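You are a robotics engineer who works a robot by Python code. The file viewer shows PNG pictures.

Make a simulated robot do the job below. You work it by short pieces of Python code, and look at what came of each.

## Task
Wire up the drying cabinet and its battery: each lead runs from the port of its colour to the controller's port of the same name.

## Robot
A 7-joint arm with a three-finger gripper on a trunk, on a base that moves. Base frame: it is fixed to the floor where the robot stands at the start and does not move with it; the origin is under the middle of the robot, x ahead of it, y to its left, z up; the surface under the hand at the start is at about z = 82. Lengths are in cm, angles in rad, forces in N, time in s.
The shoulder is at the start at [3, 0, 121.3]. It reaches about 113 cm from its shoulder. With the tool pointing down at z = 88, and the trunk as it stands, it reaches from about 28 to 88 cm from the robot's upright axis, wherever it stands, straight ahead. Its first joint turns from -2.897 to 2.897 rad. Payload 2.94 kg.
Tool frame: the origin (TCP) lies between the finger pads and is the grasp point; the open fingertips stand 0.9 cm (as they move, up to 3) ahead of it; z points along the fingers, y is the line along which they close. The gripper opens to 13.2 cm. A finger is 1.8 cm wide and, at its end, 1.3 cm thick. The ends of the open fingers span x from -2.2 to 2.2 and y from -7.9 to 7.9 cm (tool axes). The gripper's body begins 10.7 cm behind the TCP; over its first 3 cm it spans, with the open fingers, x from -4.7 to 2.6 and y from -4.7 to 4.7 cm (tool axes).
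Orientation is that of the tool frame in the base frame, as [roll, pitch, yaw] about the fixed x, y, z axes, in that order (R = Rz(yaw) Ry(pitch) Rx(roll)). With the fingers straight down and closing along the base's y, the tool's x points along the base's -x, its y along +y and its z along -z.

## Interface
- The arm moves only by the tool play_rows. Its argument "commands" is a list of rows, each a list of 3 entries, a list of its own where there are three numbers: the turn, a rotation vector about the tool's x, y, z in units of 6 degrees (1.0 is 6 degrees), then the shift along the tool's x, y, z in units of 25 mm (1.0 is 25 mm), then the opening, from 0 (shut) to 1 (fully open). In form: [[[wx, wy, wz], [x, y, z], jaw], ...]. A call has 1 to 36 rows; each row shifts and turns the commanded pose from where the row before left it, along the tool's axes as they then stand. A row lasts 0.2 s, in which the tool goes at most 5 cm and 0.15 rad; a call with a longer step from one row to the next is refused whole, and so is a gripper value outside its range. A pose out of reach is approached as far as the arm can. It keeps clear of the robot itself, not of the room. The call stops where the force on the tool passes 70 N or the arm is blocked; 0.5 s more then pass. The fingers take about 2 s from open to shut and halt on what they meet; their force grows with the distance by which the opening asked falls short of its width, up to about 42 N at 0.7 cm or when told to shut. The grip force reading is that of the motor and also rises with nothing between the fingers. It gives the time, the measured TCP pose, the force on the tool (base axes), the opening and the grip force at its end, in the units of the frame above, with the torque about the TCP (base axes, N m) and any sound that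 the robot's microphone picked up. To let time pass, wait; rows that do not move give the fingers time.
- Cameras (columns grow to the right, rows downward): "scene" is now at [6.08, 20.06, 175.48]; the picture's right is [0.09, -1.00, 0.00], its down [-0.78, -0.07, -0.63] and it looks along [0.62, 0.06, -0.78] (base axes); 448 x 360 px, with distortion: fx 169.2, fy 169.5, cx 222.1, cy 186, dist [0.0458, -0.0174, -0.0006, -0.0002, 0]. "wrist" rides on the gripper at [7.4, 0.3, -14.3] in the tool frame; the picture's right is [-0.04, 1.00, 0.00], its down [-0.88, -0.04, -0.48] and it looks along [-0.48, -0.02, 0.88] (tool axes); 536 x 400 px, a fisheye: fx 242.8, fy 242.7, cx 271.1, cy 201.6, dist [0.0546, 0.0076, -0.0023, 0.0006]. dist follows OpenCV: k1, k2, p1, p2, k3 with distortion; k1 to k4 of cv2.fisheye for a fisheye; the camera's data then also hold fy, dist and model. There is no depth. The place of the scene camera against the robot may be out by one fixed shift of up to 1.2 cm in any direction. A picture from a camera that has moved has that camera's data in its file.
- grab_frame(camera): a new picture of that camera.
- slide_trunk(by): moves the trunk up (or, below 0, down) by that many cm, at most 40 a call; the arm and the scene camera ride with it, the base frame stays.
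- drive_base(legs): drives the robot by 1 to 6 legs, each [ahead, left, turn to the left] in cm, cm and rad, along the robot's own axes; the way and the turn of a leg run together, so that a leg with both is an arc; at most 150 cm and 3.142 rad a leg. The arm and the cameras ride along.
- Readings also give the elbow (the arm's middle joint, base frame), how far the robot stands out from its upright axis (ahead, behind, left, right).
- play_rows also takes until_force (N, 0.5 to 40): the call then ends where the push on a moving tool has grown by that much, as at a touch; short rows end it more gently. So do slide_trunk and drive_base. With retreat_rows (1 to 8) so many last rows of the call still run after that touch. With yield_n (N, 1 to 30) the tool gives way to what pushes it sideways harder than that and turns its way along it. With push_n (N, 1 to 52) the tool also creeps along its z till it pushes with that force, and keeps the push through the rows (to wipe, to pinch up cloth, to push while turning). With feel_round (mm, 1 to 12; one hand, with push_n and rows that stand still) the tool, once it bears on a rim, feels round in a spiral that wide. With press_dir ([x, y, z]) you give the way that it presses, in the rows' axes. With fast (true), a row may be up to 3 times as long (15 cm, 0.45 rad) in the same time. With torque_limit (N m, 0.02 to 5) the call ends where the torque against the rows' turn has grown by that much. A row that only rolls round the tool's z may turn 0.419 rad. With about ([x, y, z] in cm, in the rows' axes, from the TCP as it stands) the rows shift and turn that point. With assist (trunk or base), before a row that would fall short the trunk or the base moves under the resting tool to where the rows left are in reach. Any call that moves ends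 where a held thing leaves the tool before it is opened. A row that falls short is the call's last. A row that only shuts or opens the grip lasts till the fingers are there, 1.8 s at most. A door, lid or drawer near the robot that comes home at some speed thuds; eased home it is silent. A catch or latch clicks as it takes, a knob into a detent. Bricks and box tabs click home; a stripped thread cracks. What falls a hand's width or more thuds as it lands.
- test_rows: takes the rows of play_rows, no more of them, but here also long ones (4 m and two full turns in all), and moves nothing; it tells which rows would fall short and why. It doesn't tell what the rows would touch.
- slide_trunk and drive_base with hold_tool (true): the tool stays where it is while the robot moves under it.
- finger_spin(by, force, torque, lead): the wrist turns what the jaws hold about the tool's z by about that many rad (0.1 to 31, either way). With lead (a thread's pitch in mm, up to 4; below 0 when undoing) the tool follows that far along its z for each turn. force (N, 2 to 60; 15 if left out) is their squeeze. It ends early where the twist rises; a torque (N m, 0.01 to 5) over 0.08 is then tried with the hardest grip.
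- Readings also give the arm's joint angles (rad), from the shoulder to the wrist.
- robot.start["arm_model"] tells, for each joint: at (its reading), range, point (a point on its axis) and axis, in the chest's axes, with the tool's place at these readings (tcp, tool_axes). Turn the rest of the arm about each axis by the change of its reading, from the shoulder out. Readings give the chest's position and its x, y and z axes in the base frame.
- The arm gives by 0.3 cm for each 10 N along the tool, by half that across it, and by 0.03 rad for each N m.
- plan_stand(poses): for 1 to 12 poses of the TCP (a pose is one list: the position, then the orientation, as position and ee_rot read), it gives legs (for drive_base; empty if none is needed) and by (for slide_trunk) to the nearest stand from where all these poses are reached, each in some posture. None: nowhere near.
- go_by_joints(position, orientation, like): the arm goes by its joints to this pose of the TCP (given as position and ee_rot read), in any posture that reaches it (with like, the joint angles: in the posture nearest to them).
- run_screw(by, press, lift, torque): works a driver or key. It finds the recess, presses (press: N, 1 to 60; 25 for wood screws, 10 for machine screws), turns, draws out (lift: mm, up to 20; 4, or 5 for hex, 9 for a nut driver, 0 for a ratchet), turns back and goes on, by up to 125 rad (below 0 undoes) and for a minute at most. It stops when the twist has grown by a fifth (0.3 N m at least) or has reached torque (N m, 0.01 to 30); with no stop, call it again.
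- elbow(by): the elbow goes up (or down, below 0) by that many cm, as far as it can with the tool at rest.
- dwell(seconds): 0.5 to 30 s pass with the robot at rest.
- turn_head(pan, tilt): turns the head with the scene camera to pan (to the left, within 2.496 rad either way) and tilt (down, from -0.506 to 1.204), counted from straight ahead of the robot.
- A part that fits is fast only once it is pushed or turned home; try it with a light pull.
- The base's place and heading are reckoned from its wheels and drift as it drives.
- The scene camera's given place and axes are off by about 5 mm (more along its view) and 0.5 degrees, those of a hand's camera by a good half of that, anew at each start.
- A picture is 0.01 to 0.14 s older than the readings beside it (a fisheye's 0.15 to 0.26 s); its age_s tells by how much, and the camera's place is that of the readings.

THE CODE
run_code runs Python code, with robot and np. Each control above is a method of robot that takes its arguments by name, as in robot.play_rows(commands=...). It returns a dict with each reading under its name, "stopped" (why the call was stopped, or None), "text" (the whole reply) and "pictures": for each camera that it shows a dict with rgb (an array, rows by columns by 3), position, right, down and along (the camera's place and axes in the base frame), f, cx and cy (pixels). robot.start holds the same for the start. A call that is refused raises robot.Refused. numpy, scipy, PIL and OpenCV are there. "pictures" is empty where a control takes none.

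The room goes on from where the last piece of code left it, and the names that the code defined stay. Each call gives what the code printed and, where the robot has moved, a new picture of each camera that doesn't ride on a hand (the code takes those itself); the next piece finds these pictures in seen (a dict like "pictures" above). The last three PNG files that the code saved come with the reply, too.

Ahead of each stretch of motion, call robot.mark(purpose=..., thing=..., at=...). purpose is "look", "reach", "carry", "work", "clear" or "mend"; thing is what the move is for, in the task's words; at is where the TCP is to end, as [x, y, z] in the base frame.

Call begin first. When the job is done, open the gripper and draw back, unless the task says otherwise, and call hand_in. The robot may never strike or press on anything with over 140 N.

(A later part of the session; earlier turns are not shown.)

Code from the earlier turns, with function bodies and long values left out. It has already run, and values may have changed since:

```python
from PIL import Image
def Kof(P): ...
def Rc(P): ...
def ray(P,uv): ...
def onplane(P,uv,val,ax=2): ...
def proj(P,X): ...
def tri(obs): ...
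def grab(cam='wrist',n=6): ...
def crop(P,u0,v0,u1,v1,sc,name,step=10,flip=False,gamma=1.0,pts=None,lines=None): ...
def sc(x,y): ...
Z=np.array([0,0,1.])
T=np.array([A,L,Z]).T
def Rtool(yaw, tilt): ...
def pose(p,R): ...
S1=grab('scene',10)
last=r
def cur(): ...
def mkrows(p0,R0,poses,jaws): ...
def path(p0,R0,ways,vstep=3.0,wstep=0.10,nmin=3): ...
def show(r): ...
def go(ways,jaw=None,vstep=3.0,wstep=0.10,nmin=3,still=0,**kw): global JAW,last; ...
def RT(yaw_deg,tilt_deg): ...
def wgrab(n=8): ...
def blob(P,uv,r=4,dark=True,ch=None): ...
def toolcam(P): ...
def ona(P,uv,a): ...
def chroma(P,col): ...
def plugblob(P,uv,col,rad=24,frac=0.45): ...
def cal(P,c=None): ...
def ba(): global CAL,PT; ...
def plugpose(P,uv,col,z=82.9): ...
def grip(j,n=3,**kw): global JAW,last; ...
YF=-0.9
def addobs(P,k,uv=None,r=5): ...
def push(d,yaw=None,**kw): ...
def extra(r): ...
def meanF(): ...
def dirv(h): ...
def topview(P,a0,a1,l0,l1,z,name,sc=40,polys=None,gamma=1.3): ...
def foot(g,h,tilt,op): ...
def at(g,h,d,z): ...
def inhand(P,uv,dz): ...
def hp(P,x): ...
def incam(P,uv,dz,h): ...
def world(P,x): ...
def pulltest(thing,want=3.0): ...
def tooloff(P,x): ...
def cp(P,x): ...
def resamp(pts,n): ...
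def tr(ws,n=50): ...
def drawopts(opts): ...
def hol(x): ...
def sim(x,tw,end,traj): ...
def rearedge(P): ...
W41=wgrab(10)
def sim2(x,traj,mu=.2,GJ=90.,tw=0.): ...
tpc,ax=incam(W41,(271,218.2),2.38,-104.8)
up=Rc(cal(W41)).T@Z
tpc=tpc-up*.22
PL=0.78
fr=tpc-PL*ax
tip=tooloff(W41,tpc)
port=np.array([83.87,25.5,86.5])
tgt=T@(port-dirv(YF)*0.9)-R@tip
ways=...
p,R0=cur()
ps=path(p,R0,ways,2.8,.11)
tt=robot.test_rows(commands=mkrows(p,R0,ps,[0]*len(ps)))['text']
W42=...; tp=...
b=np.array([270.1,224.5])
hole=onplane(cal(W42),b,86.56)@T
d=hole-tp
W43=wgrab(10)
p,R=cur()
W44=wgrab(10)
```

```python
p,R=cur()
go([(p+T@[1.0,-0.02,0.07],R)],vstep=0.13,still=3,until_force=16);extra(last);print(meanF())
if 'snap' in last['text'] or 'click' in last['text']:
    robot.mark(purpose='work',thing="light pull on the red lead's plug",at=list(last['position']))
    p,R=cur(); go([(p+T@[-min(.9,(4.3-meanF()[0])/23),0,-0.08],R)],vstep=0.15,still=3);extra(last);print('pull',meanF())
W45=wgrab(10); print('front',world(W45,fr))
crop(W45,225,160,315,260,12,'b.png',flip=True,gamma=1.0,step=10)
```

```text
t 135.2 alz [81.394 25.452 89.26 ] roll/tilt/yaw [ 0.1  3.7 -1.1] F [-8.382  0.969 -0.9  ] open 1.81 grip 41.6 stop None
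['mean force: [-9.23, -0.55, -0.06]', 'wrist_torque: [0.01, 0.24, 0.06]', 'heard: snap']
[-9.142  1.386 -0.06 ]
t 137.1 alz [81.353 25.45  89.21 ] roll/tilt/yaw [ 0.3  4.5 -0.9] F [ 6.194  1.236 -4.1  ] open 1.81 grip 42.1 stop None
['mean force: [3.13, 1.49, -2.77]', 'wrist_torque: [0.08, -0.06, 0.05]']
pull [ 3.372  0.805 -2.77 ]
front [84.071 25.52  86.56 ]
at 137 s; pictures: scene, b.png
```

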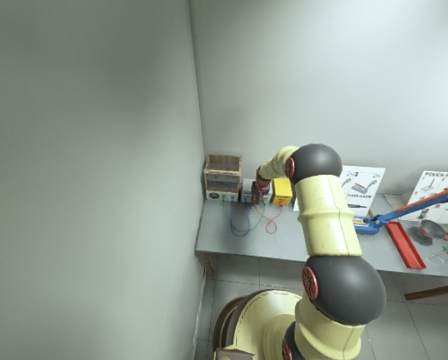

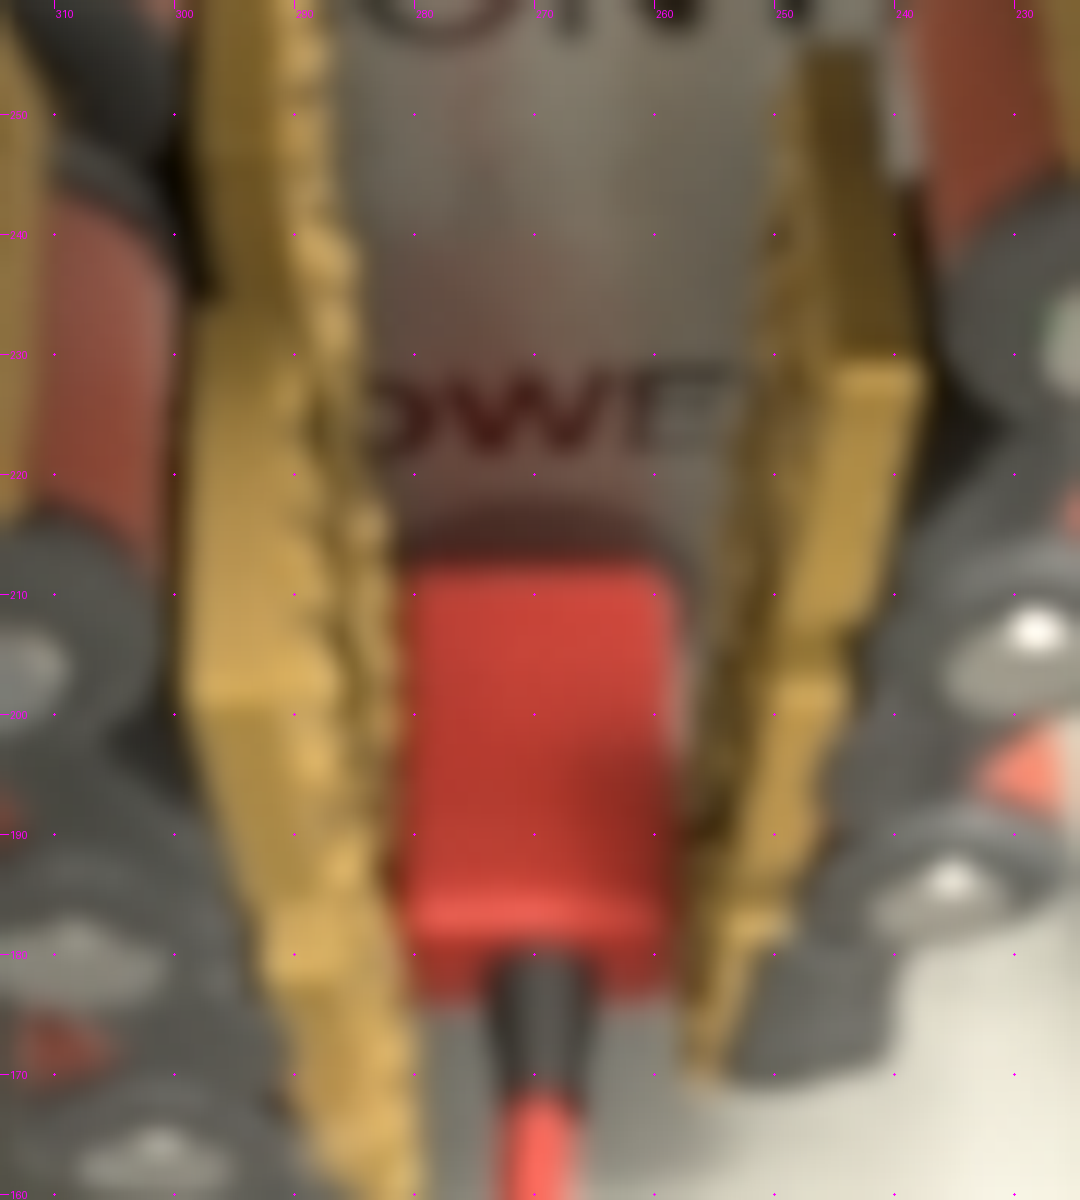

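```python
end=T@[69,26.5,103]
robot.mark(purpose='clear',thing="the wired cabinet, controller and battery",at=end.tolist())
grip(2.8,1)
p,R=cur(); ps=path(p,R,[(T@[79.8,25.5,92.6],RT(YF,5)),(end,RT(0,10))],2.4,.1)
last=robot.play_rows(commands=mkrows(p,R,ps,[2.8 if q[2]<92 else 13.2 for q,_ in ps])); JAW=13.2; show(last); extra(last)
W46=wgrab(14); S4=grab('scene',12)
crop(W46,140,80,400,290,5,'w.png',flip=True,gamma=2,step=50)
I=Image.new('RGB',(1300,1300))
I.paste(Image.fromarray(S1['rgb'][145:275,188:448]).resize((1300,650),Image.BICUBIC),(0,0));I.paste(Image.fromarray(S4['rgb'][145:275,188:448]).resize((1300,650),Image.BICUBIC),(0,650));I.save('s.png')
crop(W45,60,150,520,260,3.2,'a.png',flip=True,gamma=1.3,step=50)
```

```text
t 139.1 alz [81.284 25.414 89.08 ] roll/tilt/yaw [ 0.2  4.5 -0.9] F [-0.637  0.851  0.2  ] open 2.75 grip 0.2 stop None
t 141.4 alz [ 68.672  26.497 103.07 ] roll/tilt/yaw [-0.1 10.3  0. ] F [ 0.196 -0.042 -1.1  ] open 13.17 grip 0.0 stop None
['wrist_torque: [-0.02, -0.02, 0.01]']
at 141 s; pictures: scene, w.png, s.png, a.png
```

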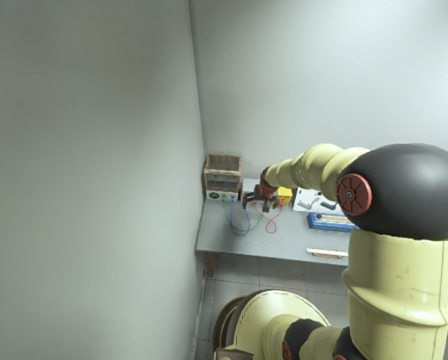

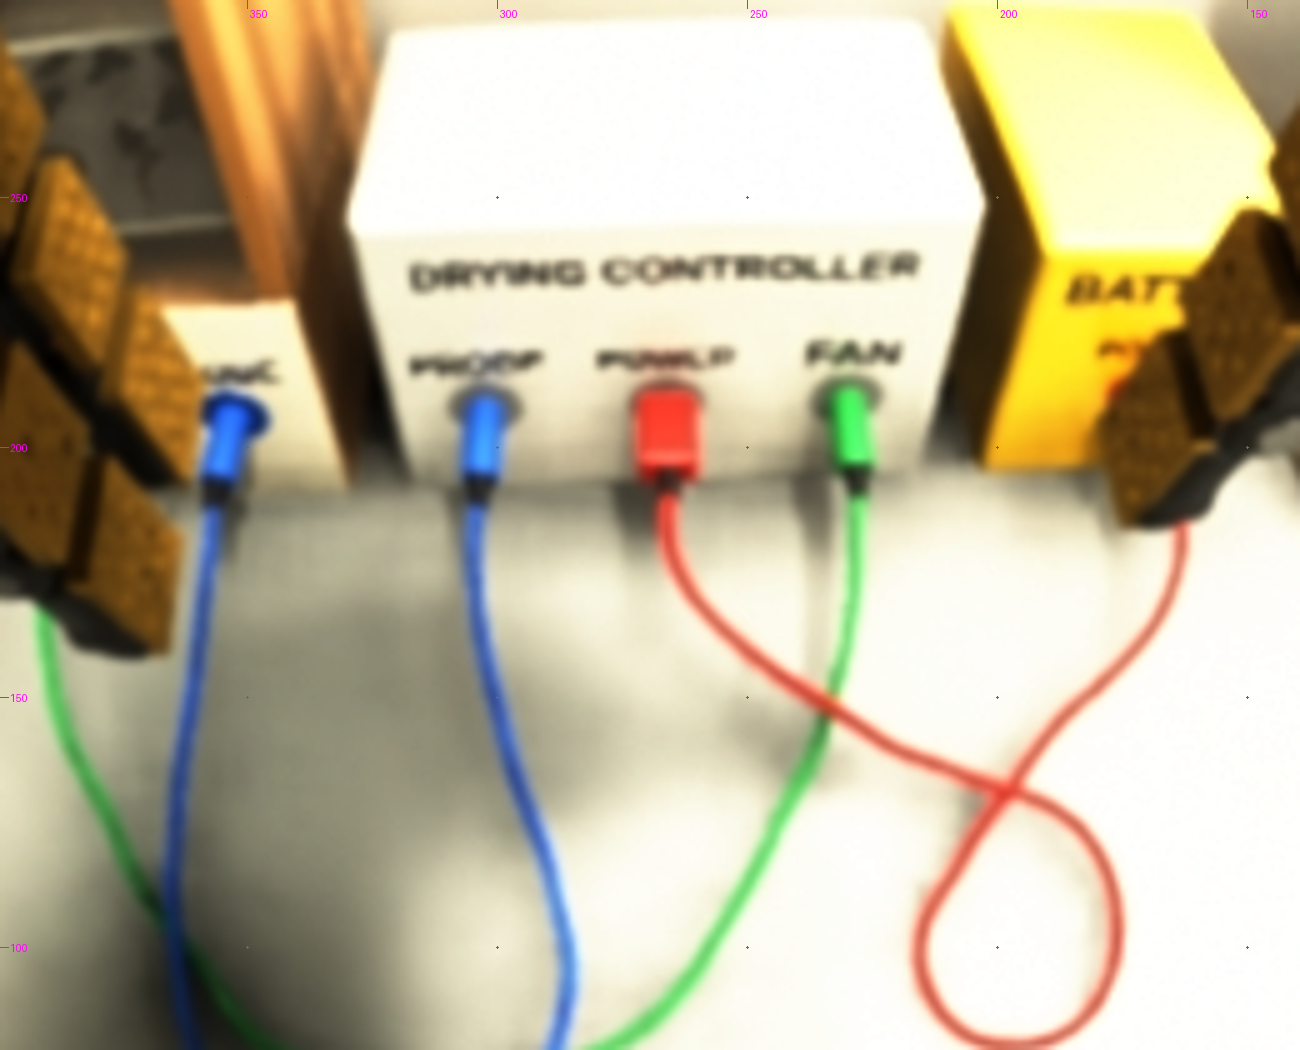

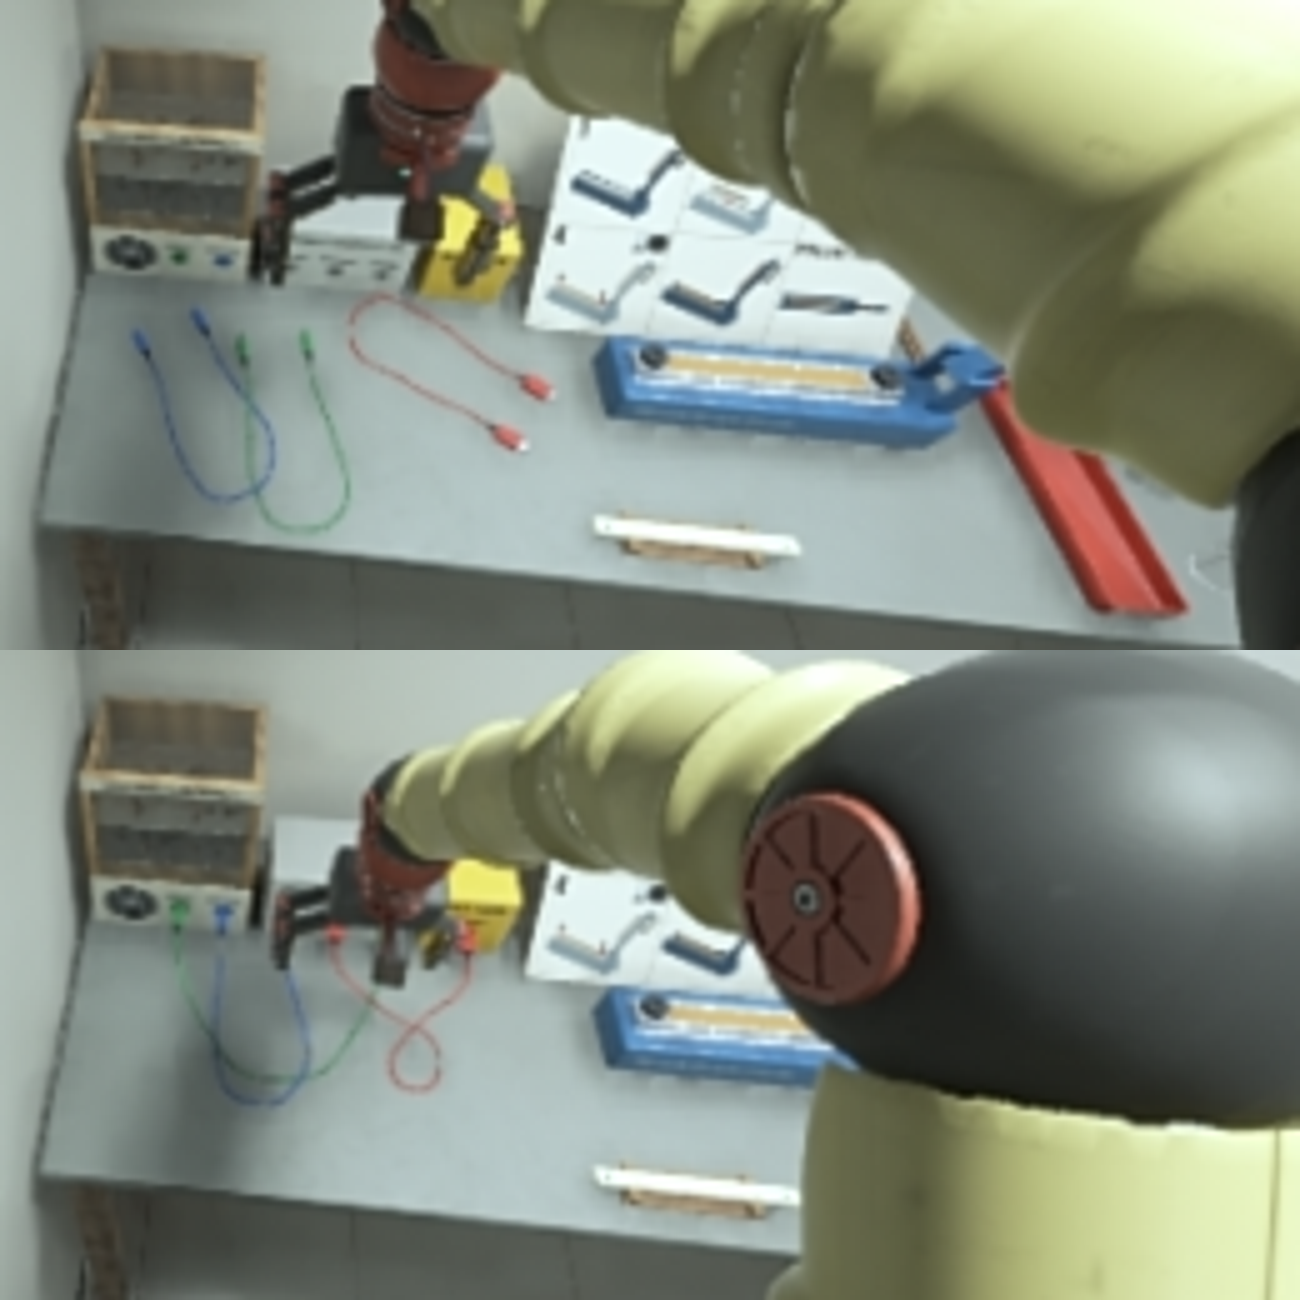

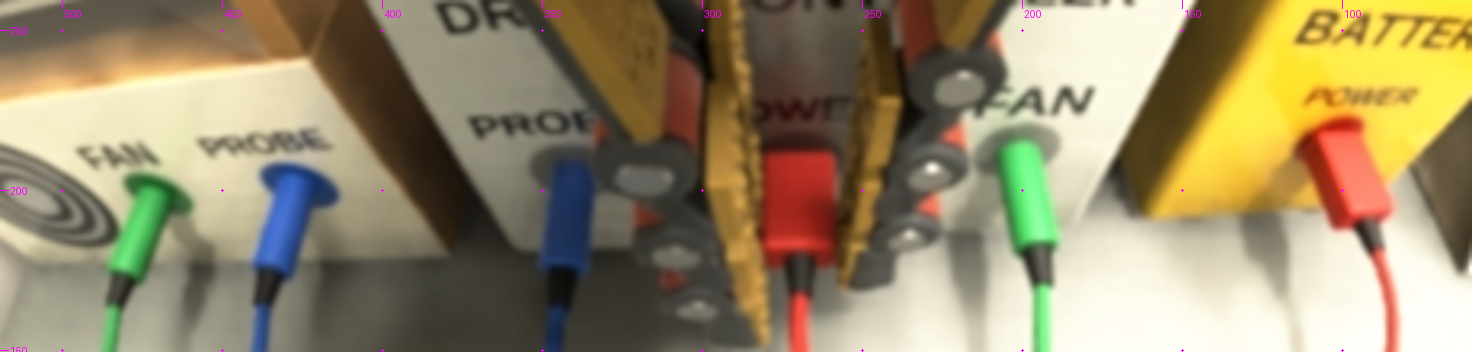

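Request:
hand_in()

```text
Handed in.
```

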